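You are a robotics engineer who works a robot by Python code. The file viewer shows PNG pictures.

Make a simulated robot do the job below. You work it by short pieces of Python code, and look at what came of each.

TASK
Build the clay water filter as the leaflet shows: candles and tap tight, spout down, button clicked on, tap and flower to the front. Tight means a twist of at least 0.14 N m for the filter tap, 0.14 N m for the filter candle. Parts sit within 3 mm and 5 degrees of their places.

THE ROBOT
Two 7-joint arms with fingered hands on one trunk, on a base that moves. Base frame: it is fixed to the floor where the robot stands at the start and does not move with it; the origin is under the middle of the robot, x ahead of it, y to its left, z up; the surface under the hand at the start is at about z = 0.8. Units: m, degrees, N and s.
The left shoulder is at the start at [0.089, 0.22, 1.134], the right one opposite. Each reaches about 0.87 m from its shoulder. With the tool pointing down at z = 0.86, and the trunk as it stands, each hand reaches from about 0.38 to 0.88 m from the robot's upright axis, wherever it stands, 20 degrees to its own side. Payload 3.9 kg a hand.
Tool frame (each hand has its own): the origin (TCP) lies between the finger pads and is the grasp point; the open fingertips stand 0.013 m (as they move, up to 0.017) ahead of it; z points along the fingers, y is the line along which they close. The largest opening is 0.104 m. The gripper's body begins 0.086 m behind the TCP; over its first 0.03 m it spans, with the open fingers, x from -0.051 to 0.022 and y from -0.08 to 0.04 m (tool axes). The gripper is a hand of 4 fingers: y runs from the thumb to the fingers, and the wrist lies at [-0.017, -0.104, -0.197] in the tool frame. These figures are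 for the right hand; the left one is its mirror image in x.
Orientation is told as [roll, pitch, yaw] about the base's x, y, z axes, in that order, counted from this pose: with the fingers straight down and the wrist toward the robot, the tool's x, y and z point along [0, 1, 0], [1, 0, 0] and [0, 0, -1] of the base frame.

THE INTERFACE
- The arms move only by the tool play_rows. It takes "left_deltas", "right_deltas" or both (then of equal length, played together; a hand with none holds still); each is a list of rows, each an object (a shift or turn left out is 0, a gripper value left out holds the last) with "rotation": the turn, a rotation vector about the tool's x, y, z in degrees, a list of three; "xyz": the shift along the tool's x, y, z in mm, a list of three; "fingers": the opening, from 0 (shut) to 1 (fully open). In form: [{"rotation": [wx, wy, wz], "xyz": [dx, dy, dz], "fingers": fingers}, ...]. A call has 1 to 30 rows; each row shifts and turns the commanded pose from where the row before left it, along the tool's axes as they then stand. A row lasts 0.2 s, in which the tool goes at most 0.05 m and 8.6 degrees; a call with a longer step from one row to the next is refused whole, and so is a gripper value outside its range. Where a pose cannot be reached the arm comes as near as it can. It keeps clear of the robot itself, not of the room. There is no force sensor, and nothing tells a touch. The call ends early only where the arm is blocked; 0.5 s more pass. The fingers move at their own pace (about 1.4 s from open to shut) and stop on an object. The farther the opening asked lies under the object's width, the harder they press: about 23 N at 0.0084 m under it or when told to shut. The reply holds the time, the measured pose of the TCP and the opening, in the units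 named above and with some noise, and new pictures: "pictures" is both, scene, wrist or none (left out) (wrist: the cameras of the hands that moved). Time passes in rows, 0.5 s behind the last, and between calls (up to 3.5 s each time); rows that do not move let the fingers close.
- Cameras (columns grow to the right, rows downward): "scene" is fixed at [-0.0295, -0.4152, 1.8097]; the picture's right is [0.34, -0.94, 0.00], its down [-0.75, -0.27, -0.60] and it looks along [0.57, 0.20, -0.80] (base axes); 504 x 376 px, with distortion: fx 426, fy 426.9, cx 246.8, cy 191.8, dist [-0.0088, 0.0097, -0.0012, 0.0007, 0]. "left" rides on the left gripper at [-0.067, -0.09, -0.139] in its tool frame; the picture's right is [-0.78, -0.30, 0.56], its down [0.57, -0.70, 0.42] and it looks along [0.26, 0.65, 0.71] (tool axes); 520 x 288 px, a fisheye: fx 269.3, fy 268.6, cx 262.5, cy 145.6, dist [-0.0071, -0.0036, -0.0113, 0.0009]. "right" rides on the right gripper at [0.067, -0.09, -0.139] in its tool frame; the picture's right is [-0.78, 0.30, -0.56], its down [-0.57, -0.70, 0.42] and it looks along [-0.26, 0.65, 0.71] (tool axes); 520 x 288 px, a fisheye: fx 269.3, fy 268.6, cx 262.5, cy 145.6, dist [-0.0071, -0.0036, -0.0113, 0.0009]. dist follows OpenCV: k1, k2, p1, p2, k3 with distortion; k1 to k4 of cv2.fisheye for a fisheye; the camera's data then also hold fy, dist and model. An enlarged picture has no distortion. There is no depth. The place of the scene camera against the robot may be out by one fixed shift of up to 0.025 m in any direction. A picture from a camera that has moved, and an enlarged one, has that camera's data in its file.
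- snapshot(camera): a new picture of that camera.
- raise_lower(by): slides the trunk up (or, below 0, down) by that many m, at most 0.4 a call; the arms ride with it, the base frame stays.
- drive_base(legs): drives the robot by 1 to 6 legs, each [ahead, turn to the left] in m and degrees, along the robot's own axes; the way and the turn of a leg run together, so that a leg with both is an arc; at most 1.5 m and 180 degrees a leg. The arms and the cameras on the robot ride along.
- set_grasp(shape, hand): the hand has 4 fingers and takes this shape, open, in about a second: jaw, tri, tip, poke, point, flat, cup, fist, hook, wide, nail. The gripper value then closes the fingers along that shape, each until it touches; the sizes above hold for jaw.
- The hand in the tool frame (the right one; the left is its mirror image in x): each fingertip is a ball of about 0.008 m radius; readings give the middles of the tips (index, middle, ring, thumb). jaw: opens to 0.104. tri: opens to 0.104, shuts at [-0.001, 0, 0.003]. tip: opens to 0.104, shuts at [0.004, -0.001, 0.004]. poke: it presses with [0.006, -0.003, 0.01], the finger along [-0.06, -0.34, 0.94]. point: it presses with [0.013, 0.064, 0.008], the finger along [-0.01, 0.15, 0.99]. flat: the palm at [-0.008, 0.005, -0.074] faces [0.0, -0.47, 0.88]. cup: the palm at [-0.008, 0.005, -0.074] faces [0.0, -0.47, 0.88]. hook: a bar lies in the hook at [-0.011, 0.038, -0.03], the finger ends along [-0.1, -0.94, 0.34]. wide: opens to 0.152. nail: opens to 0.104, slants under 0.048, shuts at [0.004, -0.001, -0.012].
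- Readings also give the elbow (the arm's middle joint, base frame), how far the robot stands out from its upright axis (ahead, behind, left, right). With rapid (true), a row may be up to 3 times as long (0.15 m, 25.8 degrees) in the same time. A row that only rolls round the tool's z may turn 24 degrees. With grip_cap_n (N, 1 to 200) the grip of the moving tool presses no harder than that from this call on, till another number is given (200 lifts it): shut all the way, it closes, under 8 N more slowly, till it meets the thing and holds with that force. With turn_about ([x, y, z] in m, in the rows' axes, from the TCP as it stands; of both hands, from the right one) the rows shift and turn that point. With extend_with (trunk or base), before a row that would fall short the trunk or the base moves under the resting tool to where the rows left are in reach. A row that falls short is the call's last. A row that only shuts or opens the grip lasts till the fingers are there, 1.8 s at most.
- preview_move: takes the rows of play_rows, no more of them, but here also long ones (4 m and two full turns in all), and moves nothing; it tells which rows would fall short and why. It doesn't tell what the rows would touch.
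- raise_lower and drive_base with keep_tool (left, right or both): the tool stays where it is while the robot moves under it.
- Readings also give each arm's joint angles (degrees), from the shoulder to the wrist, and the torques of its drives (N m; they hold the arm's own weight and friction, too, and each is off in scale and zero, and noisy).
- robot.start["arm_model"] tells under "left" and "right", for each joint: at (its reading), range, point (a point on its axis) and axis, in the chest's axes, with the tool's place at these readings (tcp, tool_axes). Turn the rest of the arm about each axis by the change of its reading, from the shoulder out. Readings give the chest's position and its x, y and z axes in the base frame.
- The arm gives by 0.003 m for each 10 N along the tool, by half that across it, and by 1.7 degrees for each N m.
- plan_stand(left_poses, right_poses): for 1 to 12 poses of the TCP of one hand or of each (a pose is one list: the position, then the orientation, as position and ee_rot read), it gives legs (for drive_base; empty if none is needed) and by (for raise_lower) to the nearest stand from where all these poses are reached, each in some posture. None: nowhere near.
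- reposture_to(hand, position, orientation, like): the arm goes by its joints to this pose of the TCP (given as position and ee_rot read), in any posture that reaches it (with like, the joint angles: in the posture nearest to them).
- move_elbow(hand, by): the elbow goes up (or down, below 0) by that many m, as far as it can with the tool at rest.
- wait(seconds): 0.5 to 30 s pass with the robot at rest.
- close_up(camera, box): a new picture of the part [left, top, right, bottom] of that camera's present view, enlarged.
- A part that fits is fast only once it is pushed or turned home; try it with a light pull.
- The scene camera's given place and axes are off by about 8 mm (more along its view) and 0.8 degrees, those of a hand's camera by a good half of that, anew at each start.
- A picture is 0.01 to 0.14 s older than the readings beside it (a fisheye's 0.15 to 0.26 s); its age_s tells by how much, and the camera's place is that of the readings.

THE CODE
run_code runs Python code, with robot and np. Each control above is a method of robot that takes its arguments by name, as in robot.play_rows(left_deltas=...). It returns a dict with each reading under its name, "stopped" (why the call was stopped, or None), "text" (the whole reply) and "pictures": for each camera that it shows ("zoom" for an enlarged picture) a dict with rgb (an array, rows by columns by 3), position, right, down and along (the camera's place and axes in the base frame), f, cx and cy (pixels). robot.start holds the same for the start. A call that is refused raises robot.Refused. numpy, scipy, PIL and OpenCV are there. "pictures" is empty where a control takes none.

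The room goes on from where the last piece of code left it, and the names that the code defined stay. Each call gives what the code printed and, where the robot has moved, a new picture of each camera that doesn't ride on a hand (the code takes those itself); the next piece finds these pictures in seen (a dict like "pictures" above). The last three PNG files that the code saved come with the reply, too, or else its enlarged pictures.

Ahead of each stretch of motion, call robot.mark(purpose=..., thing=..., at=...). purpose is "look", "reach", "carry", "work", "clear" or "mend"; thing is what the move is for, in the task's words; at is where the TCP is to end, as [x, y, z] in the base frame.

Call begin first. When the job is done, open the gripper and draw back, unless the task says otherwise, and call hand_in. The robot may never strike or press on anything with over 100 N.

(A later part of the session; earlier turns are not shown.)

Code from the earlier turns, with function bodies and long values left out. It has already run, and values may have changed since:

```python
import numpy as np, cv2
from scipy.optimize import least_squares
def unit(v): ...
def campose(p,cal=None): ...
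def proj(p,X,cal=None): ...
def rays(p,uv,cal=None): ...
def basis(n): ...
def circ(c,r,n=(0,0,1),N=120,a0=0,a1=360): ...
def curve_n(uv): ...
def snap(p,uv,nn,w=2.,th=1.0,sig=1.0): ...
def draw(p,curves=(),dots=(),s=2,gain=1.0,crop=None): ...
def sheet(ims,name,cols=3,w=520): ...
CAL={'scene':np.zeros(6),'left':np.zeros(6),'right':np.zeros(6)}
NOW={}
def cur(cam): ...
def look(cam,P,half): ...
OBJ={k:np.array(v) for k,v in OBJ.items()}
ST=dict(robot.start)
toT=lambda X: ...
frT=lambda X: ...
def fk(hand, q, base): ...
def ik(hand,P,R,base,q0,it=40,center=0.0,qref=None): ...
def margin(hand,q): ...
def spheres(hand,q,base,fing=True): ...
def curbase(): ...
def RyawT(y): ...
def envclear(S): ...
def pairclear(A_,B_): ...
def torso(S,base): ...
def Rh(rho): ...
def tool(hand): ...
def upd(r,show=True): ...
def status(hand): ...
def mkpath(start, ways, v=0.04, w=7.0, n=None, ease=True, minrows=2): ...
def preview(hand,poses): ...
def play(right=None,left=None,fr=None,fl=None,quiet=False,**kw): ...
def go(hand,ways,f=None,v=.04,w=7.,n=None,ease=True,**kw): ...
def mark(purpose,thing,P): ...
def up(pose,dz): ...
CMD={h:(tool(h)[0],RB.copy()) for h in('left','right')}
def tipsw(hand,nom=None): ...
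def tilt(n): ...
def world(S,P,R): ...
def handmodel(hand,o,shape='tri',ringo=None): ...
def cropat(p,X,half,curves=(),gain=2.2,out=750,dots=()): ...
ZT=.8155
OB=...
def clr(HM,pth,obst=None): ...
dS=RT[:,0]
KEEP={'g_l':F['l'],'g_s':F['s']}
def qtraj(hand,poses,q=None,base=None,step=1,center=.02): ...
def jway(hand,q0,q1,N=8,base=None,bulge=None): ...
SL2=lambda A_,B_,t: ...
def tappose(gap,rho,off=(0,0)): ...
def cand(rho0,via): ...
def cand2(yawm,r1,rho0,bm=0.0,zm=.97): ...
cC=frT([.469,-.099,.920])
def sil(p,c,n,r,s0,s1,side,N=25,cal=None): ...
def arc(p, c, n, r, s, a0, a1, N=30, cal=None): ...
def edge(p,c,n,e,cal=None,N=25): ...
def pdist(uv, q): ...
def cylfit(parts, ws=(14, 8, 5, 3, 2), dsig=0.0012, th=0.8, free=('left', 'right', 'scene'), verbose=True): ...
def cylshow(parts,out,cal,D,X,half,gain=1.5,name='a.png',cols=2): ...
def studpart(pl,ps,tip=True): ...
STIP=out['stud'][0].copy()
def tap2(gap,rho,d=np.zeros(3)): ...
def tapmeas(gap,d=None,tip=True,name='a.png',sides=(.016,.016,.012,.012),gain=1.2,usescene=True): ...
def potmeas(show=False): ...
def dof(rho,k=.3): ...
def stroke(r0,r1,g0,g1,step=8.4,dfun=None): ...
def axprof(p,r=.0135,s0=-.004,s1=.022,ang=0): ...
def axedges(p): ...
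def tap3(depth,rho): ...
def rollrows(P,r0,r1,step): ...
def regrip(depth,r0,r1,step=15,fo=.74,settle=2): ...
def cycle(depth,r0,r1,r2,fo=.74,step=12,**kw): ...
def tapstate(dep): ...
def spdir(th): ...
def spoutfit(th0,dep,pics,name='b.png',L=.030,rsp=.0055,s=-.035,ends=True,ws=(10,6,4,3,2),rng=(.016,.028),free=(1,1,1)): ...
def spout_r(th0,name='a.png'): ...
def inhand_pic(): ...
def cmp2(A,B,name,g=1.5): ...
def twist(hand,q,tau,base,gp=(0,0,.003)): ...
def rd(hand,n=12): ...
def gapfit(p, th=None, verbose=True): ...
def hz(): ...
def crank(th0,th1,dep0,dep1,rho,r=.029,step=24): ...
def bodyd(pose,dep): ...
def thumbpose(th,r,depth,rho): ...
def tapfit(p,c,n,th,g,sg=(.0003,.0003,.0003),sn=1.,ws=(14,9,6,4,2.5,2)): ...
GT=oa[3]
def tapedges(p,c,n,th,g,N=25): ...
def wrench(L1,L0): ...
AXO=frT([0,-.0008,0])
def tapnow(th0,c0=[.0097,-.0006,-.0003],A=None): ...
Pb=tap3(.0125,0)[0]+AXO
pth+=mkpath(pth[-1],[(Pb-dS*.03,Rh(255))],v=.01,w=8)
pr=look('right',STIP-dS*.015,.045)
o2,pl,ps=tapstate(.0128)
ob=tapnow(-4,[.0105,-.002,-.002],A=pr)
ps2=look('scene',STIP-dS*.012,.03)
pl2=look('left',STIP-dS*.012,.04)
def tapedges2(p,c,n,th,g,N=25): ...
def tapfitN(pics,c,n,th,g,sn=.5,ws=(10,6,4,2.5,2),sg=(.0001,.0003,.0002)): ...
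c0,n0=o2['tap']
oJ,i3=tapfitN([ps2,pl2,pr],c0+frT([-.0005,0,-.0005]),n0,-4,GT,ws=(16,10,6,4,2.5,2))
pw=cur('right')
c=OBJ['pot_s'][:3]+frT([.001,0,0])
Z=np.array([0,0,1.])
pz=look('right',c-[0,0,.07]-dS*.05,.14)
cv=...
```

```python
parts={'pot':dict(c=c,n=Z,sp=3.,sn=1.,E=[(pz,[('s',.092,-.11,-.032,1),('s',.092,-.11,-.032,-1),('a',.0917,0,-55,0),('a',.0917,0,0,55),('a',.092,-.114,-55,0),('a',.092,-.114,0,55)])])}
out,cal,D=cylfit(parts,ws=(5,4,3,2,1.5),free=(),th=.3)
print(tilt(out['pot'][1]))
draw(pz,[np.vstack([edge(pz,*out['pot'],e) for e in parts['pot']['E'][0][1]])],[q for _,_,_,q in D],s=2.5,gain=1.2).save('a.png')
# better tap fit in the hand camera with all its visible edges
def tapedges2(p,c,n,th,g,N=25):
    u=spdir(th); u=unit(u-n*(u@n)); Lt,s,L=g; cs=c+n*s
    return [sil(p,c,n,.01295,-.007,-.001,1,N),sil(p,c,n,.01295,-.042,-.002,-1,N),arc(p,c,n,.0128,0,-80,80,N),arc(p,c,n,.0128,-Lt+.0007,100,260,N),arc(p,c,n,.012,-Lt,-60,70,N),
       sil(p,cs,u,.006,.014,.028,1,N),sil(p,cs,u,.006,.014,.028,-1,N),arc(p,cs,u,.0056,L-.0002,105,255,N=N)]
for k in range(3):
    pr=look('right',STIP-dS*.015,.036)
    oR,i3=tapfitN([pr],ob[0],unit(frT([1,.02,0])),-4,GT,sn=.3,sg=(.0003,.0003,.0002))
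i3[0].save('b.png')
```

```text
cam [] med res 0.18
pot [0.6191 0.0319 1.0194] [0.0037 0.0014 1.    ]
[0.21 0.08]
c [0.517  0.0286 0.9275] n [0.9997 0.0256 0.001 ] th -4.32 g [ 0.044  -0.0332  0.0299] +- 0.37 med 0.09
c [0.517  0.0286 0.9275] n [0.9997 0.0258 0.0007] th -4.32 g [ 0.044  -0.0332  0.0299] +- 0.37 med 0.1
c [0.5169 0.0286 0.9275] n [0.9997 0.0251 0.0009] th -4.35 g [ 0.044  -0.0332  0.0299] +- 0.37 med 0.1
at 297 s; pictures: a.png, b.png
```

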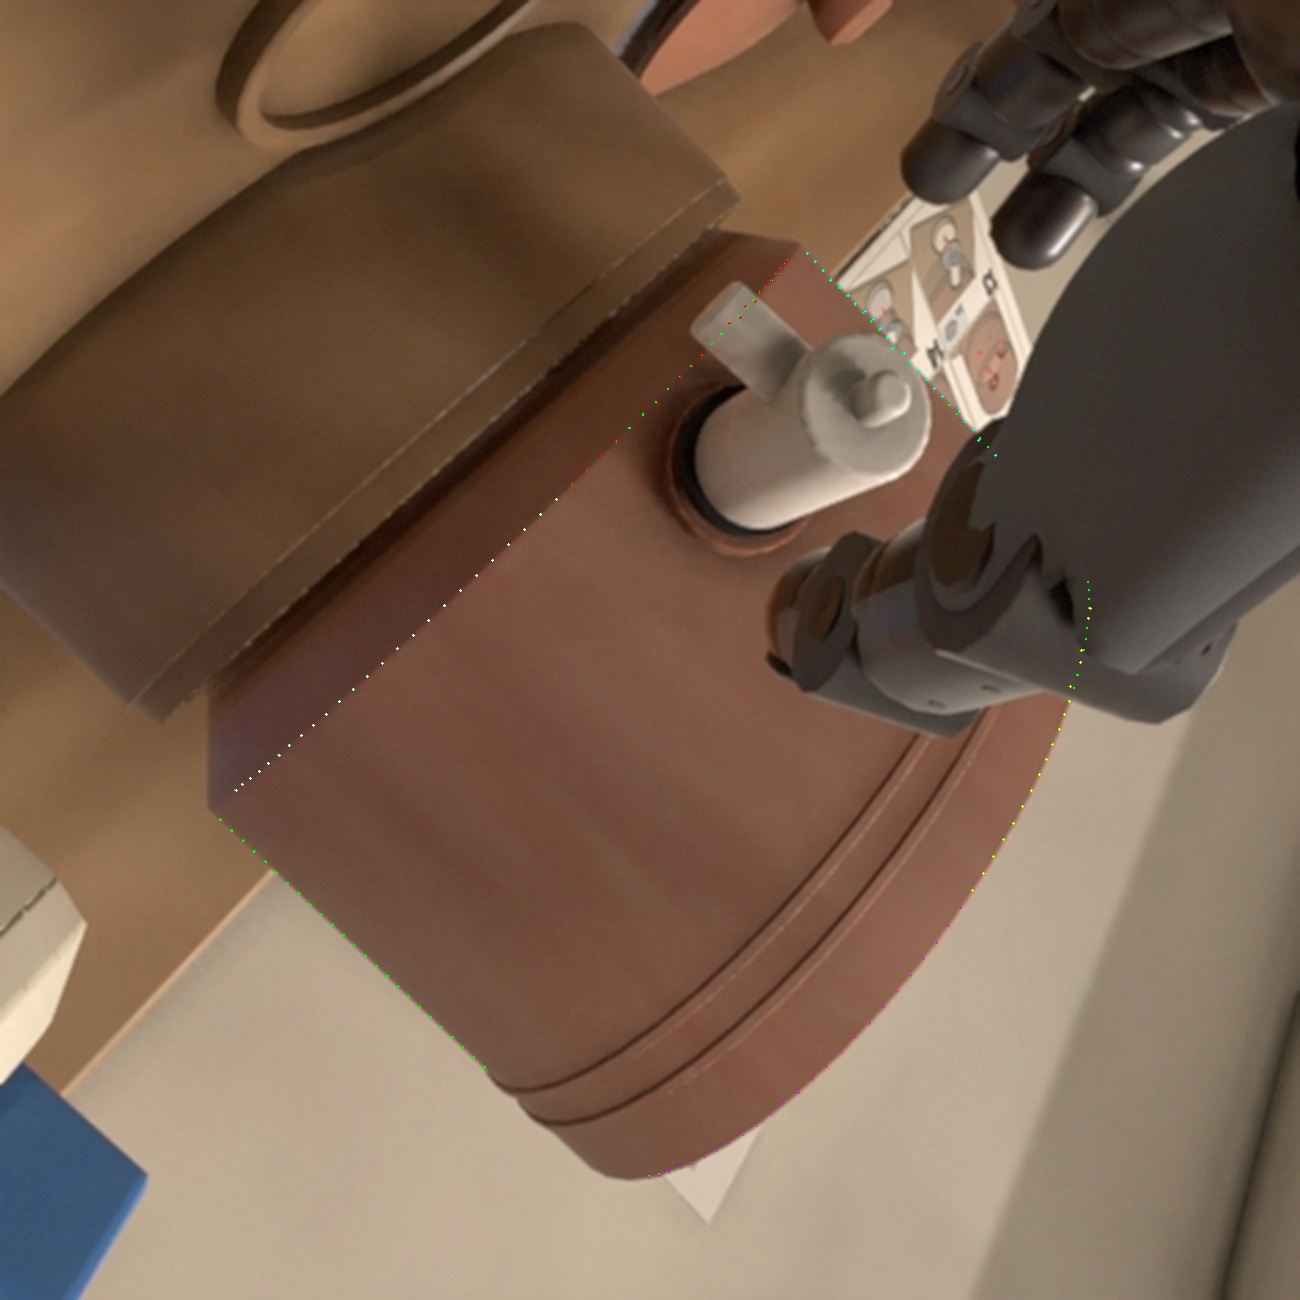

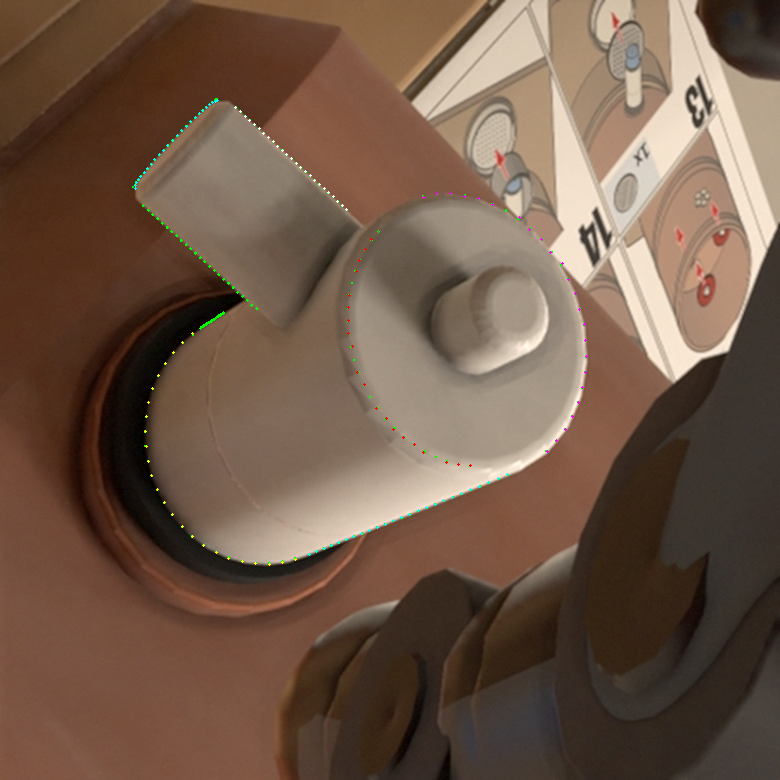

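```python
def lineplane(p,A_,B_,w=4,N=80,th=.4):
    X=np.linspace(A_,B_,N); uv=proj(p,X); nn=curve_n(uv)
    for ww in (w,2,1.5):
        q=snap(p,uv,nn,ww,th); d=unit(uv[-1]-uv[0]); m=np.array([d[1],-d[0]]); t=(q-uv[0])@d; y=(q-uv[0])@m
        s=least_squares(lambda x:x[0]+x[1]*t-y,[0,0],loss='cauchy',f_scale=.15); T_=(uv-uv[0])@d
        uv=uv[0]+np.outer(T_,d)+np.outer(s.x[0]+s.x[1]*T_,m); nn=curve_n(uv)
    o,dd=rays(p,uv[[0,-1]]); return unit(np.cross(dd[0],dd[1])),float(np.median(np.abs(s.fun))),len(q)
def dirtheta(cam,c,n,th,sp_rng,pot_n=Z,reps=4,half=.016,sides=(1,-1),bodysides=(-1,)):
    u=spdir(th); cs=c+n*GT[1]; res=[]
    for k in range(reps):
        pb=look(cam,c-n*.022,.028); psp=look(cam,cs+u*.02,half)
        Nb=[lineplane(pb,*sil(pb,c,n,.01295,-.041,-.003,sd,2)) for sd in bodysides]
        nn_=unit(np.sum([np.sign(np.cross(N_[0],pot_n)@n)*unit(np.cross(N_[0],pot_n)) for N_ in Nb],0))
        ths=[]
        for sd in sides:
            N_=lineplane(psp,*sil(psp,cs,u,.006,*sp_rng,sd,2)); uu=unit(np.cross(N_[0],nn_)); uu*=np.sign(uu@u)
            left=np.cross(pot_n,nn_); ths.append((round(float(np.degrees(np.arctan2(uu@left,-uu@pot_n))),2),round(N_[1],2),N_[2]))
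        print(cam,'yaw %.2f'%np.degrees(np.arctan2(toT(nn_)[1],toT(nn_)[0])),ths)
dirtheta('right',oR[0],oR[1],-4.3,(.0155,.028),out['pot'][1])
```

```text
right yaw 0.78 [(-4.53, 0.03, 80), (-4.23, 0.09, 80)]
right yaw 0.78 [(-4.53, 0.03, 80), (-4.24, 0.08, 80)]
right yaw 0.78 [(-4.53, 0.03, 80), (-4.23, 0.07, 80)]
right yaw 0.78 [(-4.52, 0.03, 80), (-4.23, 0.09, 80)]
at 297 s; pictures: 786_zoom.png, 787_zoom.png, 788_zoom.png
```

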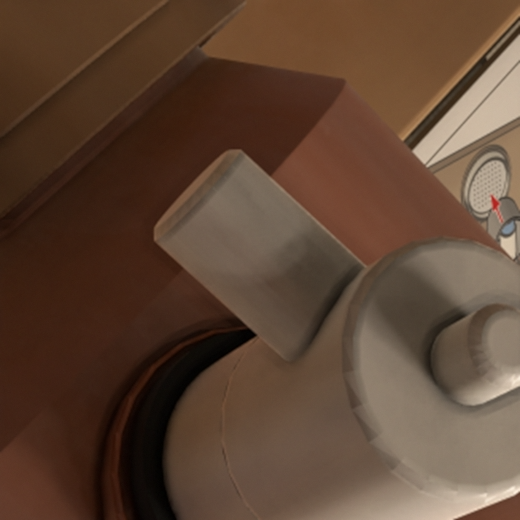

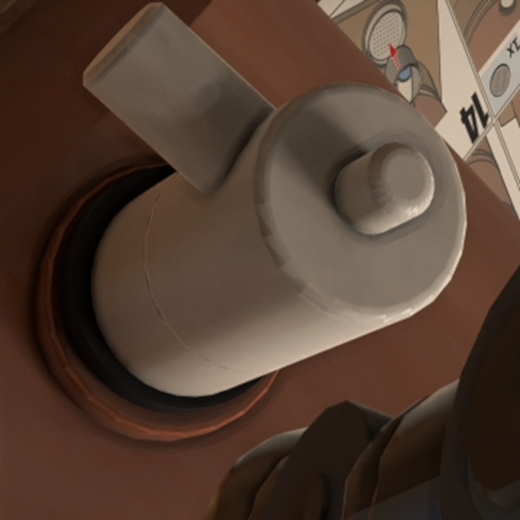

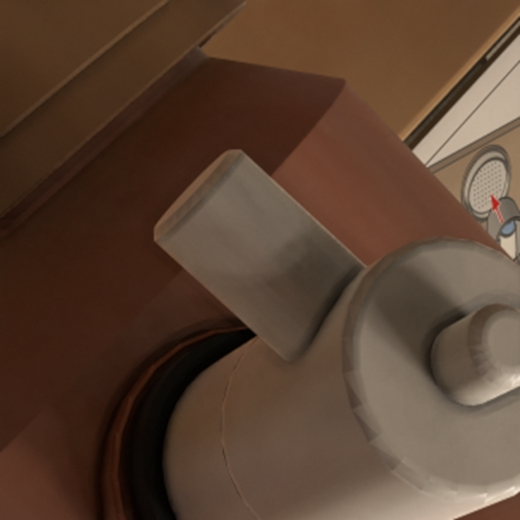

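```python
bt=frT([.492,-.2206,ZT+.014])
NOW.pop('scene',None)
pS=look('scene',bt,.03); pL=look('left',bt,.03)
cv=[circ(bt,.011,Z,40),circ(bt-[0,0,.014],.011,Z,40)]
sheet([cropat(pS,bt,.03,cv,1.3),cropat(pL,bt,.03,cv,1.3)],'a.png',2,700)
print(OBJ.keys())
import inspect
c_=CMD['right']
def btpaths(yaw,rho_m,rho_e):
    g=(frT([.492,-.2206,ZT+.05]),RyawT(yaw))
    p1=mkpath(c_,[(frT([.445,.02,.945]),SL2(Rh(255),RyawT(yaw),.25)),(frT([.44,-.04,.985]),SL2(Rh(255),RyawT(yaw),.7)),(frT([.46,-.14,.985]),RyawT(yaw)),(frT([.49,-.215,.92]),RyawT(yaw)),g],v=.04,w=8)
    e=(frT([.44,.029,.929]),Rh(rho_e))
    p2=mkpath(g,[(frT([.49,-.21,.93]),RyawT(yaw)),(frT([.46,-.13,.98]),RyawT(yaw)),(frT([.445,-.04,.975]),SL2(RyawT(yaw),Rh(rho_e),.25)),(frT([.435,.02,.95]),SL2(RyawT(yaw),Rh(rho_e),.7)),e],v=.04,w=8)
    return p1,p2
for yaw,re in ((90,230),(105,215),(115,200)):
    p1,p2=btpaths(yaw,255,re); print(yaw,re,len(p1),len(p2)); qtraj('right',p1+p2,step=4); preview('right',p1); preview('right',p1+p2)
```

```text
dict_keys(['stand_o', 'pot_o', 'strainer', 'w1', 'w2', 'lid', 'ring', 'gasket', 'sleeveB', 'sleeveB_i', 'w1_i', 'w2_i', 'up_o', 'tap_top', 'w3', 'pot_h', 'pot_s'])
90 230 18 19
[[ -29   20  -36  116  -76  -11  -22    0]
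 [ -13   39  -47  140  -18  -51  -39    0]
 [  -8  -21  -15  140    2 -105  -84   18]
 [   0   28   11  132   71 -108  -44    0]
 [  -6   34   11  114   73  -96  -64    0]
 [  -5   40   13  121   79  -98  -55    0]
 [  -1   43   -8  141   62  -88  -38    0]
 [ -13    0  -32  141   -2  -92  -78    0]
 [ -22   15  -48  135  -27  -59  -79    0]
 [ -27   21  -47  123  -52  -34  -70    0]]
preview: every row is in reach
right 
preview: right hand would fall short: row 17, 18, 19 (row 17: joint 5 at its end (1 is at the shoulder); short by 0.006 m and 7.0 degrees; another posture of the arm reaches the last pose; with extend_with the robot looks for a place from which the rows are in reach)
right 
105 215 18 19
[[ -29   21  -37  117  -75  -11  -24    0]
 [   2   58  -56  141  -16  -50  -22    0]
 [ 108   88 -145  142    7  -14   28   17]
 [ 112   98 -129  126  138  -45  -76    0]
 [  86   90 -119  106  147  -45 -100    0]
 [  88   98 -112  115  140  -50  -88    0]
 [  95   94 -110  140  103  -35  -48    0]
 [ 117   61 -145  140   19  -29   25   19]
 [ 111   38 -145  141    5  -66   31    0]
 [  95   27 -144  132   -2  -91   17    0]]
preview: every row is in reach
right 
preview: right hand would fall short: row 19 (row 19: joint 5, 7 at its end (1 is at the shoulder); short by 0.009 m and 10.0 degrees; another posture of the arm reaches the last pose; with extend_with the robot looks for a place from which the rows are in reach)
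right 
115 200 18 19
[[ -28   21  -37  117  -74  -12  -24    0]
 [  23   71  -74  142  -18  -48   -5    0]
 [ 110   86 -145  142   20  -12   12   20]
 [ 108   94 -124  122  141  -51  -85    0]
 [  84   87 -116  103  146  -51 -106    0]
 [  86   95 -108  112  140  -56  -95    0]
 [  94   90 -106  136  110  -42  -59    0]
 [ 124   55 -145  141   40  -26    6   12]
 [ 118   32 -143  141   21  -60   20    0]
 [ 107   16 -145  133   18  -85   15    0]]
preview: every row is in reach
right 
preview: every row is in reach
right
at 297 s; pictures: scene, a.png
```

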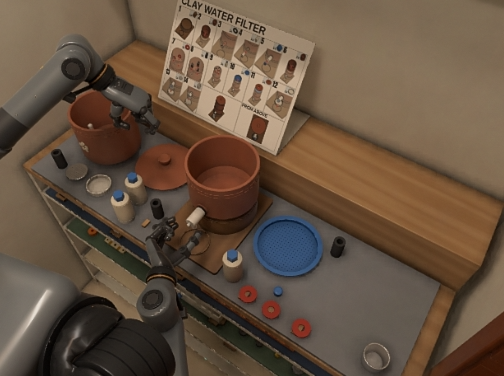

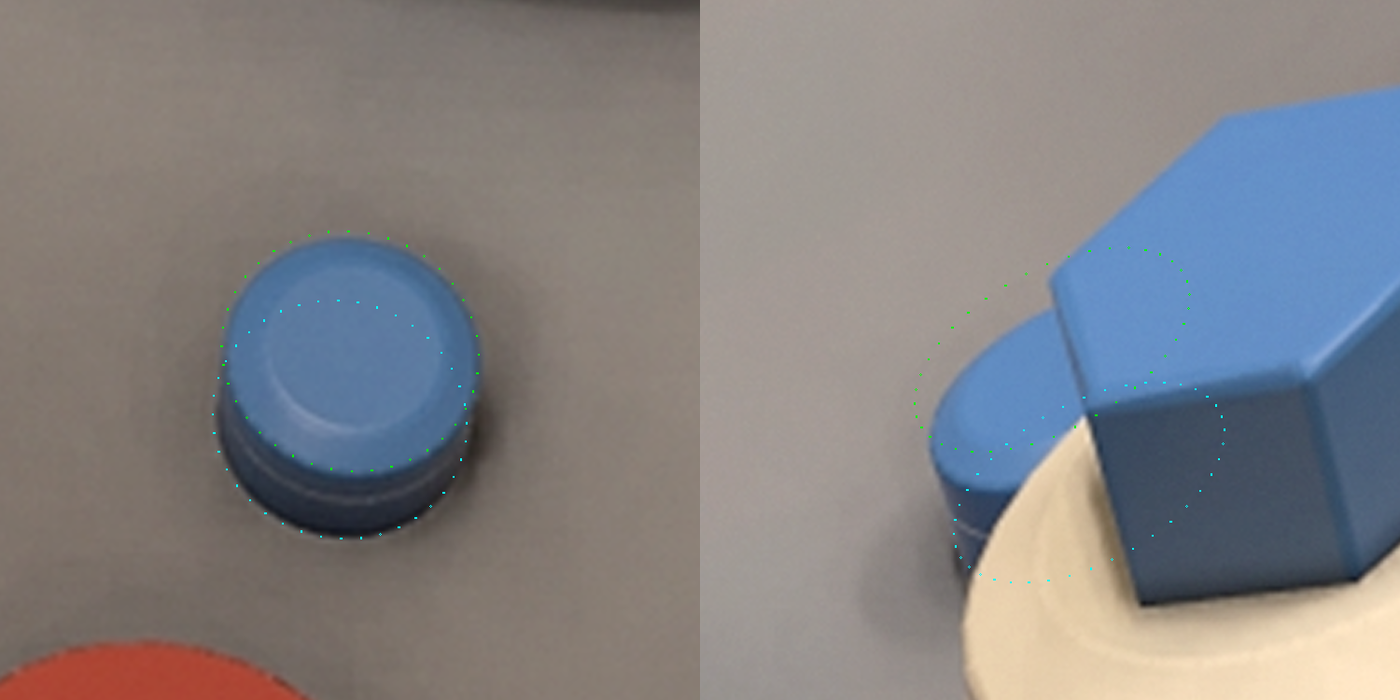

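```python
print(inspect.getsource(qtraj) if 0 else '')
def dseg(S,A_,B_,r):
    d=B_-A_; t=np.clip((S[:,:3]-A_)@d/(d@d),0,1); return float((np.linalg.norm(S[:,:3]-A_-np.outer(t,d),axis=1)-S[:,3]-r).min())
TM=oJ[0].copy(); TN=unit(frT([1,.02,0]))
OB.pop('stud',None)
OB['tap']=lambda S:min(dseg(S,TM,TM-TN*.04,.014),dseg(S,TM-TN*.04,TM-TN*.048,.004),dseg(S,TM-TN*.033,TM-TN*.033-Z*.025,.007))
def score(hand,poses,q0=None,HMs=None,obst=None,other=True):
    q=np.array(ST[hand+'_joint angles']) if q0 is None else q0; b=curbase(); o='left' if hand=='right' else 'right'
    So=spheres(o,np.array(ST[o+'_joint angles']),b); Q=[q]; E=0; cl=[1,1,1]
    for P_,R_ in poses:
        q,e=ik(hand,P_,R_,b,q,it=12,center=.02); Q.append(q); E=max(E,e); S=spheres(hand,q,b)
        cl=np.minimum(cl,[envclear(S),torso(S,b),pairclear(S,So) if other else 1])
    Q=np.array(Q); m=min(margin(hand,x) for x in Q[1:]); dq=np.abs(np.diff(Q,axis=0))
    d=1
    if HMs is not None: d=min(f(world(HMs,*p)) for p in poses[1:] for f in (obst or OB).values())
    return dict(e=E,m=m,q6=np.abs(Q[3:,5]).min(),dq=dq.max(),tot=dq.sum(),env=cl[0],torso=cl[1],oth=cl[2],d=d,q=q,n=len(poses),Q=Q)
def cost(s,dmin=.015): return 3000*max(s['e']-.0005,0)+1.5*max(12-s['m'],0)+.7*max(20-s['q6'],0)+.7*max(s['dq']-18,0)+s['tot']/100+s['n']*.25+800*max(dmin-s['d'],0)+500*max(.025-s['env'],0)+500*max(.03-s['torso'],0)+500*max(.04-s['oth'],0)
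def brief(s): return {k:(np.round(v,3).tolist() if k!='q' else np.round(v).tolist()) for k,v in s.items() if k!='Q'}
def optim(f,x0,sg,iters=150,seed=0,tmax=40):
    import time; t0=time.time(); rng=np.random.default_rng(seed); x=np.array(x0,float); best=f(x); k=1.
    for i in range(iters):
        y=x+rng.normal(size=len(x))*sg*k*(rng.random(len(x))<.5); c=f(y)
        if c<best: x,best=y,c; k=min(1.5,k*1.2)
        else: k=max(.25,k*.97)
        if time.time()-t0>tmax: break
    return x,best
HMb=handmodel('right',.04)
def pth1(x):
    yaw=x[0]; Rd=RyawT(yaw)
    W=[(frT(x[1:4]),SL2(Rh(x[4]),Rd,np.clip(x[5],0,1))),(frT(x[6:9]),SL2(Rh(x[4]),RyawT(x[13]),np.clip(x[9],0,1))),(frT(x[10:13]),RyawT((x[13]+yaw)/2)),(frT([.492,-.2206,ZT+.06]),Rd)]
    return mkpath(CMD['right'],W,v=.04,w=8)
def f1(x): return cost(score('right',pth1(x),HMs=HMb))+.1*max(abs(x[0]-100)-20,0)**2
x1,b1=optim(f1,[105,.44,.05,.96,235,.2,.47,.04,1.0,.8,.49,-.12,.975,115],np.array([8,.015,.02,.015,15,.1,.015,.02,.015,.1,.015,.02,.01,12]),400)
print(np.round(x1,3),b1,brief(score('right',pth1(x1),HMs=HMb))); preview('right',pth1(x1))
```

```text
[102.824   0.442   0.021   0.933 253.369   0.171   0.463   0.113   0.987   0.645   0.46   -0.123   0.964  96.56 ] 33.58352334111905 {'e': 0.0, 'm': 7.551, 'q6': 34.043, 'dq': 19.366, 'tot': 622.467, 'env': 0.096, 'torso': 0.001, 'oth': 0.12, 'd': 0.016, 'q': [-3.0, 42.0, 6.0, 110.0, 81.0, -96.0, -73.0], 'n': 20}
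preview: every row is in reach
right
at 297 s; pictures: scene
```

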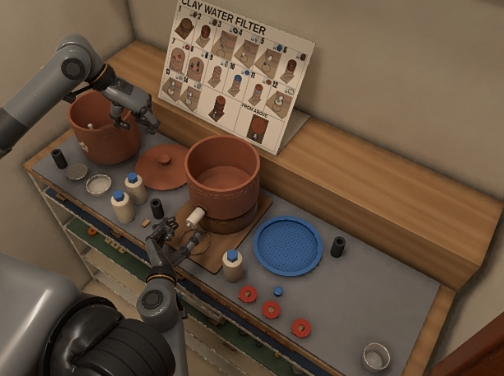

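```python
def elbowq(hand,dz,q=None,pose=None):
    q=np.array(ST[hand+'_joint angles']) if q is None else q.copy(); b=curbase(); P_,R_=pose or CMD[hand]; z0=fk(hand,q,b)[2][3][2]
    for i in range(200):
        p,r,ps_,ax=fk(hand,q,b)
        if (ps_[3][2]-z0)*np.sign(dz)>=abs(dz): break
        J=np.vstack([np.cross(ax,p-ps_).T,ax.T]); nv=np.linalg.svd(J)[2][-1]; g=np.r_[np.cross(ax[:3],ps_[3]-ps_[:3])[:,2],0,0,0,0]
        q,e=ik(hand,P_,R_,b,q+nv*np.sign(nv@g)*np.sign(dz)*2)
    return q
for dz,x0 in ((0,[110,.44,.03,.94,190,.1,.46,.04,.98,.7,.47,-.12,.97,140]),(.10,[110,.44,.04,.95,235,.2,.46,.04,.99,.8,.47,-.12,.97,120])):
    q0=elbowq('right',dz) if dz else None
    def f1(x): return cost(score('right',pth1(x),q0=q0,HMs=HMb))+.1*max(abs(x[0]-100)-20,0)**2
    x1,b1=optim(f1,x0,np.array([8,.015,.02,.015,15,.1,.015,.02,.015,.1,.015,.02,.01,12]),600,tmax=25)
    s=score('right',pth1(x1),q0=q0,HMs=HMb); print(dz,q0,np.round(x1,3).tolist(),b1,brief(s)); print(np.round(s['Q'][::3]))
    if dz==0: xa=x1; preview('right',pth1(x1))
    else: xb=x1
```

```text
0 None [95.89, 0.454, -0.027, 0.865, 245.027, 0.146, 0.423, 0.138, 1.0, 0.732, 0.473, -0.172, 0.994, 99.353] 28.144462676819042 {'e': 0.0, 'm': 5.899, 'q6': 20.337, 'dq': 17.183, 'tot': 697.273, 'env': 0.054, 'torso': 0.021, 'oth': 0.122, 'd': 0.013, 'q': [-6.0, 43.0, 6.0, 112.0, 81.0, -91.0, -67.0], 'n': 24}
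[[ -27.   24.  -34.  115.  -93.  -11.   -3.]
 [ -25.   37.  -40.  117.  -57.  -20.  -26.]
 [  -3.   44.  -54.  134.  -14.  -53.  -37.]
 [  18.   25.  -50.  134.   15.  -85.  -33.]
 [  22.   19.  -40.  131.   33.  -94.  -29.]
 [  11.   29.  -18.  138.   53.  -97.  -36.]
 [   2.   38.    7.  133.   78. -102.  -47.]
 [  -3.   44.   12.  122.   85. -100.  -56.]
 [  -6.   43.    6.  112.   81.  -91.  -67.]]
preview: every row is in reach
right 
0.1 [ 29.5767  57.1305 -91.9433 117.5093 -64.5839 -62.104   15.8088] [107.432, 0.455, 0.065, 0.949, 248.44, -0.181, 0.473, 0.125, 0.952, 0.634, 0.475, -0.013, 1.001, 109.22] 10.204151928490386 {'e': 0.0, 'm': 14.473, 'q6': 56.109, 'dq': 17.972, 'tot': 495.415, 'env': 0.079, 'torso': 0.061, 'oth': 0.121, 'd': 0.015, 'q': [23.0, 88.0, -45.0, 108.0, 122.0, -58.0, -85.0], 'n': 21}
[[ 30.  57. -92. 118. -65. -62.  16.]
 [ 32.  50. -88. 124. -42. -64.  -5.]
 [ 39.  48. -79. 129.  -6. -63. -11.]
 [ 47.  49. -70. 128.  32. -59. -15.]
 [ 49.  65. -57. 129.  79. -56. -28.]
 [ 42.  81. -45. 125. 112. -61. -50.]
 [ 30.  90. -43. 119. 120. -59. -70.]
 [ 23.  88. -45. 108. 122. -58. -85.]]
at 297 s; pictures: scene
```

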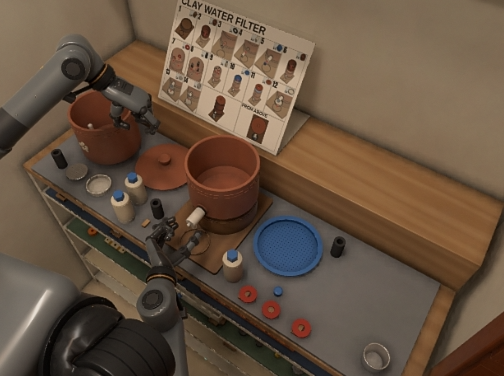

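```python
mark('reach','blue button',frT([.492,-.2206,ZT+.06]))
r=robot.move_elbow(hand='right',by=.10); upd(r); status('right')
def plen(p): return float(np.linalg.norm(np.diff([x[0] for x in p],axis=0),axis=1).sum())
def f1(x):
    p=pth1(x); return cost(score('right',p,HMs=HMb))+.1*max(abs(x[0]-100)-15,0)**2+25*plen(p)
x1,b1=optim(f1,xb,np.array([8,.015,.02,.015,15,.1,.015,.02,.015,.1,.015,.02,.01,12]),900,tmax=40)
s1=score('right',pth1(x1),HMs=HMb); print(np.round(x1,3).tolist(),b1,brief(s1),plen(pth1(x1))); preview('right',pth1(x1))
for P_,R_ in pth1(x1): print(np.round(toT(P_),3),np.round(toT(R_[:,2]),2))
print(clr(HMb,pth1(x1)))
```

```text
right t 298.9 T [0.4563 0.0297 0.9271] err(mm,T) [-1.9 -2.4  0.8] rot(T) [-0.21 -0.05 -0.01] open 0.0612 
   q [28.4, 57.7, -90.9, 117.9, -65.2, -61.4, 15.5] tau [6.62, 4.26, 5.03, 5.92, -0.69, -0.57, 0.05] elbow [ 0.3  -0.38  1.1 ] chest 1.2516
[102.505, 0.464, 0.076, 0.95, 245.522, -0.3, 0.474, 0.096, 0.953, 0.62, 0.485, -0.006, 1.007, 100.774] 20.90548282961911 {'e': 0.0, 'm': 12.053, 'q6': 55.922, 'dq': 17.84, 'tot': 485.307, 'env': 0.075, 'torso': 0.065, 'oth': 0.131, 'd': 0.015, 'q': [17.0, 88.0, -39.0, 110.0, 120.0, -56.0, -80.0], 'n': 21} 0.43096965179268654
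preview: every row is in reach
right 
[0.46  0.047 0.935] [1. 0. 0.]
[0.464 0.074 0.949] [ 1. -0.  0.]
[0.466 0.081 0.951] [ 0.99 -0.01 -0.11]
[0.469 0.086 0.952] [ 0.97 -0.03 -0.24]
[0.471 0.09  0.952] [ 0.93 -0.04 -0.37]
[0.472 0.092 0.952] [ 0.87 -0.04 -0.5 ]
[0.473 0.094 0.952] [ 0.79 -0.05 -0.61]
[0.474 0.096 0.953] [ 0.7  -0.05 -0.71]
[0.474 0.096 0.953] [ 0.6  -0.05 -0.8 ]
[0.475 0.092 0.957] [ 0.48 -0.04 -0.87]
[0.477 0.073 0.972] [ 0.36 -0.03 -0.93]
[0.48  0.046 0.989] [ 0.23 -0.02 -0.97]
[0.483 0.015 1.003] [ 0.1  -0.01 -1.  ]
[ 0.486 -0.014  1.007] [ 0.  0. -1.]
[ 0.488 -0.043  1.002] [ 0.  0. -1.]
[ 0.489 -0.074  0.99 ] [ 0.  0. -1.]
[ 0.49  -0.107  0.971] [ 0.  0. -1.]
[ 0.491 -0.141  0.947] [ 0.  0. -1.]
[ 0.492 -0.178  0.916] [ 0.  0. -1.]
[ 0.492 -0.207  0.889] [ 0.  0. -1.]
[ 0.492 -0.221  0.876] [ 0.  0. -1.]
{'cC': (15.2, 17), 'pot': (15.0, 14), 'tap': (-0.1, 0)}
at 299 s; pictures: scene
```

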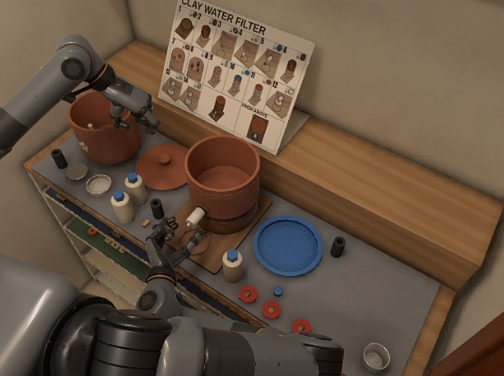

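```python
def dense(start,poses,k=3):
    out=[]; pr=start
    for p in poses:
        for t in np.arange(1,k+1)/k: out.append((pr[0]*(1-t)+p[0]*t,SL2(pr[1],p[1],t) if t<1 else p[1]))
        pr=p
    return out
def dmin(HMs,start,poses,obst=None,skip=0,k=2):
    return min(f(world(HMs,*p)) for p in dense(start,poses,k)[skip:] for f in (obst or OB).values())
HMb=np.vstack([handmodel('right',.04),handmodel('right',.06)])
def pth1(x):
    yaw=x[0]; Rd=RyawT(yaw)
    W=[(frT([.444,.036,.932]),Rh(253)),(frT(x[1:4]),SL2(Rh(x[4]),Rd,np.clip(x[5],0,1))),(frT(x[6:9]),SL2(Rh(x[4]),RyawT(x[13]),np.clip(x[9],0,1))),(frT(x[10:13]),RyawT((x[13]+yaw)/2)),(frT([.492,-.2206,ZT+.06]),Rd)]
    return mkpath(CMD['right'],W,v=.04,w=8)
def f1(x):
    p=pth1(x); s=score('right',p); s['d']=dmin(HMb,CMD['right'],p,skip=2); return cost(s,.016)+.1*max(abs(x[0]-100)-15,0)**2+25*plen(p)
x1[1]=.448
x1,b1=optim(f1,x1,np.array([8,.012,.02,.015,15,.1,.015,.02,.015,.1,.015,.02,.01,12]),900,tmax=45)
s1=score('right',pth1(x1)); print(np.round(x1,3).tolist(),b1,brief(s1),plen(pth1(x1))); preview('right',pth1(x1))
for P_,R_ in pth1(x1): print(np.round(toT(P_),3),np.round(toT(R_[:,2]),2))
print(clr(HMb,dense(CMD['right'],pth1(x1))))
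```

```text
[96.435, 0.44, 0.08, 0.952, 242.622, -0.268, 0.465, 0.098, 0.96, 0.777, 0.481, 0.0, 1.009, 80.969] 22.229063708271227 {'e': 0.0, 'm': 12.042, 'q6': 68.924, 'dq': 17.327, 'tot': 485.372, 'env': 0.081, 'torso': 0.047, 'oth': 0.122, 'd': 1, 'q': [-5.0, 67.0, -7.0, 112.0, 98.0, -71.0, -68.0], 'n': 23} 0.4650138832403881
preview: every row is in reach
right 
[0.445 0.035 0.931] [ 1. -0. -0.]
[0.44  0.061 0.944] [ 1.  0. -0.]
[0.441 0.082 0.953] [ 1.   -0.01 -0.04]
[0.444 0.085 0.954] [ 0.99 -0.05 -0.16]
[0.447 0.088 0.955] [ 0.96 -0.08 -0.28]
[0.451 0.091 0.956] [ 0.91 -0.1  -0.4 ]
[0.454 0.093 0.956] [ 0.85 -0.12 -0.51]
[0.457 0.095 0.956] [ 0.78 -0.13 -0.61]
[0.46  0.096 0.957] [ 0.7  -0.13 -0.71]
[0.462 0.097 0.957] [ 0.6  -0.13 -0.79]
[0.464 0.098 0.958] [ 0.5  -0.12 -0.86]
[0.465 0.098 0.959] [ 0.38 -0.1  -0.92]
[0.466 0.091 0.966] [ 0.27 -0.07 -0.96]
[0.472 0.055 0.989] [ 0.16 -0.04 -0.99]
[0.48  0.012 1.008] [ 0.04 -0.01 -1.  ]
[ 0.484 -0.022  1.009] [ 0.  0. -1.]
[ 0.488 -0.055  1.003] [ 0.  0. -1.]
[ 0.49  -0.088  0.992] [ 0.  0. -1.]
[ 0.492 -0.121  0.975] [ 0.  0. -1.]
[ 0.493 -0.153  0.952] [ 0.  0. -1.]
[ 0.493 -0.185  0.92 ] [ 0.  0. -1.]
[ 0.492 -0.209  0.891] [ 0.  0. -1.]
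[ 0.492 -0.221  0.876] [ 0.  0. -1.]
{'cC': (15.5, 60), 'pot': (15.8, 43), 'tap': (10.0, 0)}
at 299 s; pictures: scene
```

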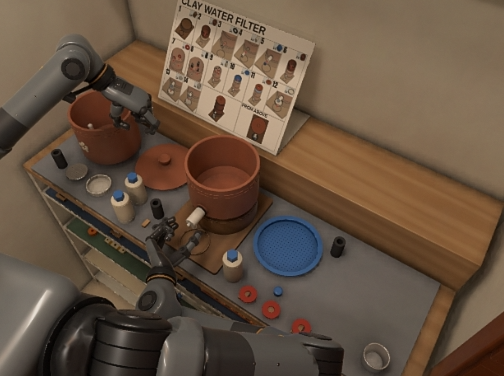

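```python
pth=pth1(x1); mark('reach','blue button',pth[-1][0])
play(right=pth,fr={6:.38},grip_cap_n=15)
NOW.pop('scene',None)
pR=look('right',bt,.03); pS=look('scene',bt,.05)
cv=[circ(bt,.008,Z,40),circ(bt-[0,0,.014],.011,Z,40),tipsw('right')]
sheet([cropat(pR,bt,.03,cv,1.6),cropat(pS,bt,.05,cv,1.3)],'a.png',2,700); print(ST['right_fingertips'])
draw(cur('right'),[],s=2,gain=1.3).save('b.png')
```

```text
right t 304.0 T [ 0.4902 -0.2241  0.8777] err(mm,T) [-1.8 -3.5  2.2] rot(T) [-0.16  0.03 -0.18] open 0.0387 
   q [-5.5, 69.4, -7.7, 111.7, 100.1, -69.6, -68.0] tau [6.67, 11.25, 7.35, 2.61, -0.15, 0.2, 0.09] elbow [ 0.2  -0.46  1.14] chest 1.2517
[[0.0088, 0.0276, 0.004], [-0.0109, 0.0274, 0.0041], [-0.0298, -0.0066, -0.0542], [-0.0001, -0.0277, 0.0032]]
at 304 s; pictures: scene, a.png, b.png
```

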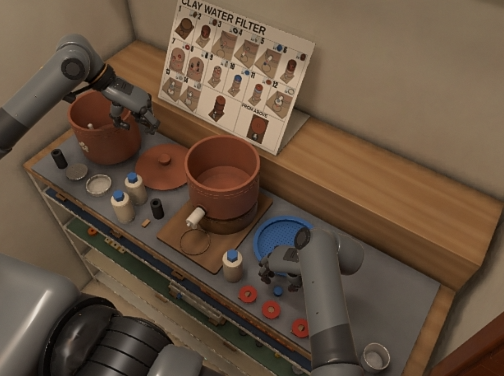

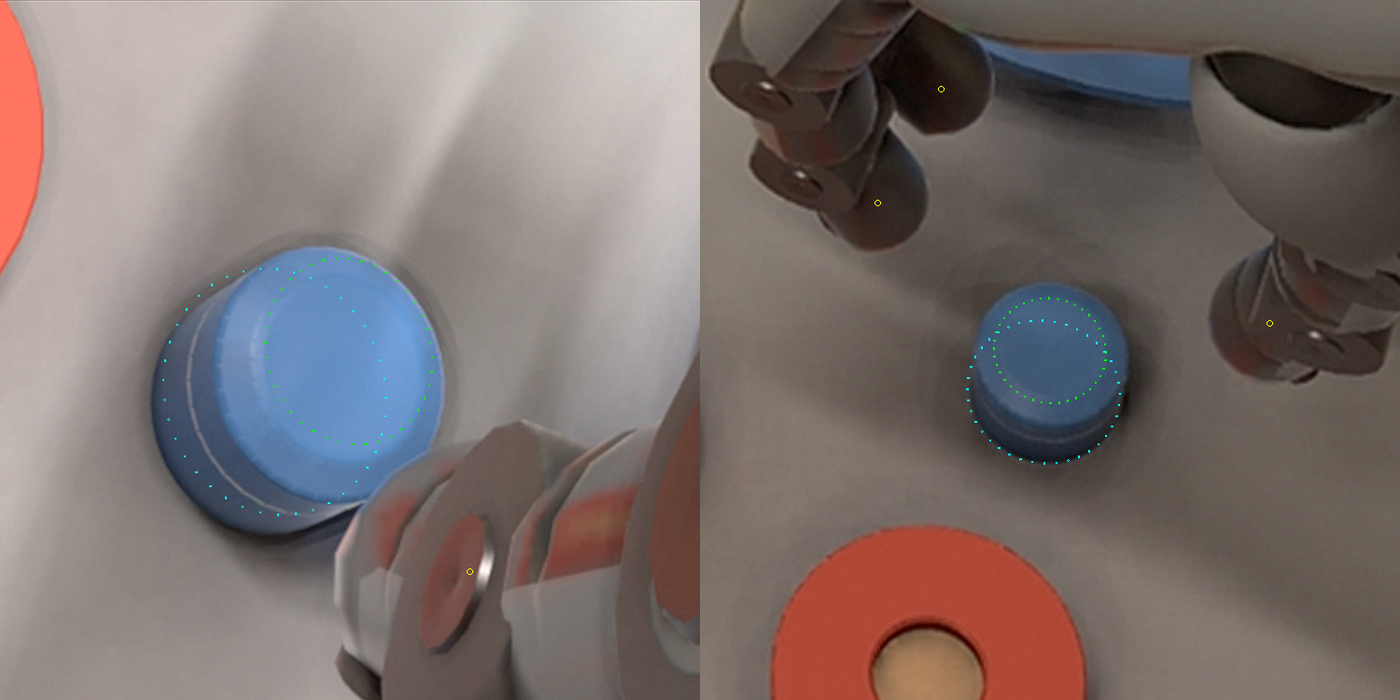

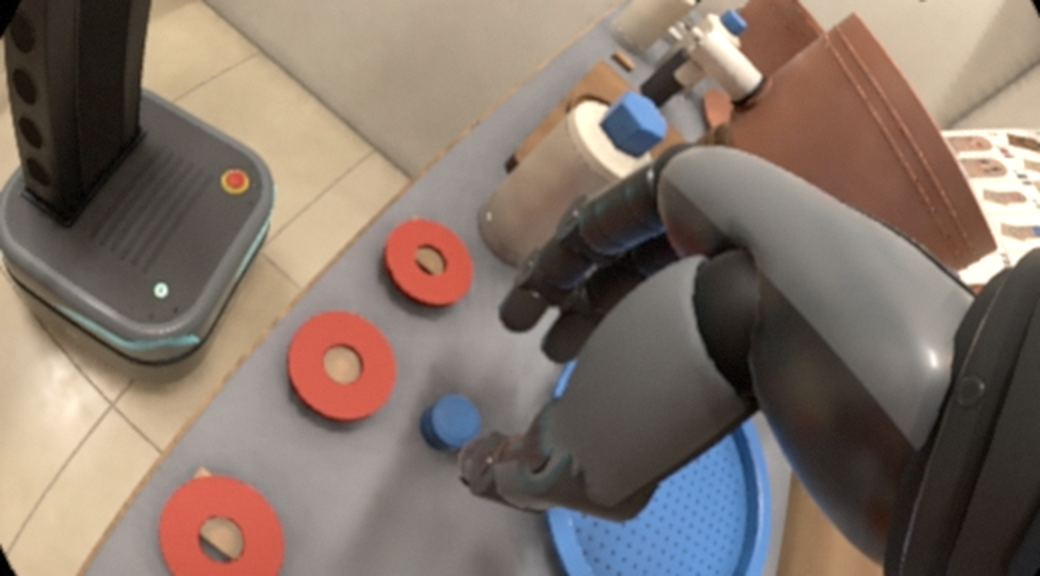

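```python
W0={k:frT([a_,b_,.826]) for k,(a_,b_) in dict(w1=(.4445,-.164),w2=(.443,-.231),w3=(.445,-.313)).items()}
for k in W0: KEEP[k+'_r']=look('right',W0[k],.035)
KEEP['cC_r']=look('right',cC,.045)
b0=frT([.492,-.2206,ZT])
def btedges(hs): return [('a',.011,0.0003,-80,80),('s',.011,.001,hs-.001,1),('s',.011,.001,hs-.001,-1),('a',.011,hs,-80,80),('a',.0108,hs+.0002,110,250)]
for hs in (.0105,.0115,.0125):
    parts={'bt':dict(c=b0,n=Z,sp=np.array([2,2,.3]),sn=.01,E=[(pR,[e for i,e in enumerate(btedges(hs))]),(pS,btedges(hs))])}
    out,cal,D=cylfit(parts,ws=(14,8,5,3,2),free=('right','scene'),dsig=.0015)
    if hs==.0115: cylshow(parts,out,cal,D,bt,.025,1.5); ob_,cal_=out,cal
dl=pR['R0']@(cal_['right'][:3]-CAL['right'][:3]); P_,R_=tool('right'); print('real-reported',toT(dl)*1000,'real-cmd',toT(P_+dl-CMD['right'][0])*1000)
```

```text
cam [ 0.1  0.2  2.5 -0.1  0.3 -0.3] med res 0.24
bt [ 0.4929 -0.2204  0.8155] [-0.  0.  1.]
cam [ 0.2 -0.1  1.9  0.   0.3 -0.1] med res 0.35
bt [ 0.4925 -0.2208  0.8155] [0. 0. 1.]
cam [ 0.4 -0.4  1.2  0.2  0.2 -0.1] med res 0.32
bt [ 0.4922 -0.221   0.8155] [0. 0. 1.]
real-reported [ 0.6735  2.1235 -1.8056] real-cmd [-1.1591 -1.409   0.4018]
at 304 s; pictures: a.png
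```

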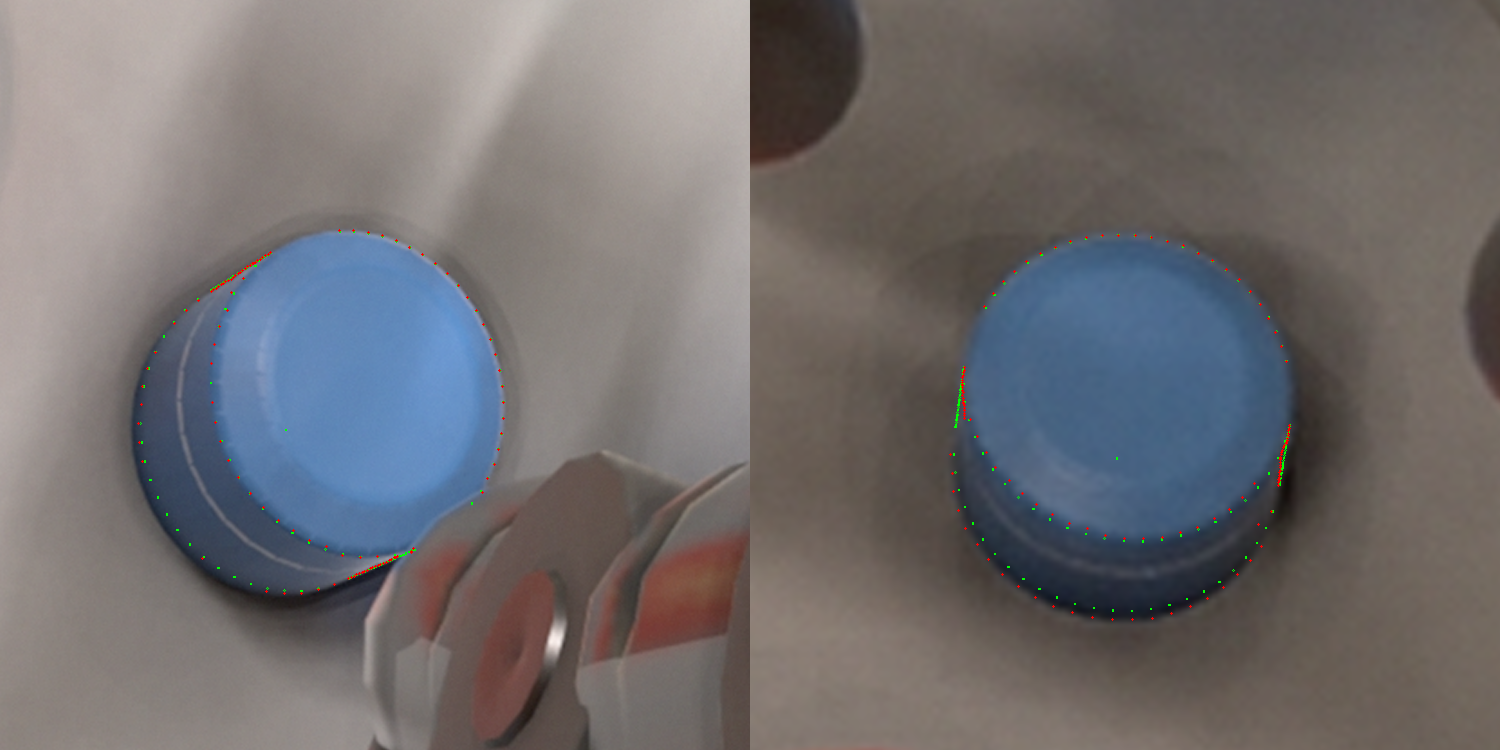

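```python
b0=frT([.4922,-.2209,ZT]); Rg=CMD['right'][1]; ecmd=frT([-.0013,-.0018,.0008])
tg=(b0+[0,0,.0128]-Rg@np.array([-.001,.0012,0])-ecmd,Rg)
mark('reach','blue button',tg[0])
go('right',[up(tg,.012),tg],v=.015,w=3)
NOW.pop('scene',None)
pR=look('right',bt,.04); pS=look('scene',bt,.04)
parts={'bt':dict(c=b0,n=Z,sp=.2,sn=.01,E=[(pR,[('a',.011,0.0003,-30,80),('a',.011,.0128,-30,80),('s',.011,.001,.011,1)])])}
out,cal,D=cylfit(parts,ws=(14,8,5,3,2),free=('right',),dsig=.0015)
dl=pR['R0']@(cal['right'][:3]-CAL['right'][:3]); P_,R_=tool('right'); print('real-reported',toT(dl)*1000,'button in tool',R_.T@(b0-P_-dl))
cylshow(parts,out,cal,D,bt,.035,1.8,'b.png')
cropat(pS,bt,.04,[tipsw('right'),tipsw('right')+dl],1.5).save('a.png')
```

```text
right t 305.9 T [ 0.4915 -0.2242  0.8291] err(mm,T) [-1.1 -3.8  1.6] rot(T) [-0.22  0.05 -0.19] open 0.0387 
   q [-3.6, 64.9, -13.3, 106.5, 96.0, -67.5, -71.7] tau [7.13, 10.1, 7.06, 2.59, -0.07, 0.06, 0.05] elbow [ 0.2  -0.45  1.12] chest 1.2517
cam [-0.  -0.8  2.4] med res 0.22
bt [ 0.4922 -0.2209  0.8155] [0. 0. 1.]
real-reported [-0.1219  3.2603 -2.0844] button in tool [-0.0008  0.      0.0115]
at 306 s; pictures: scene, b.png, a.png
```

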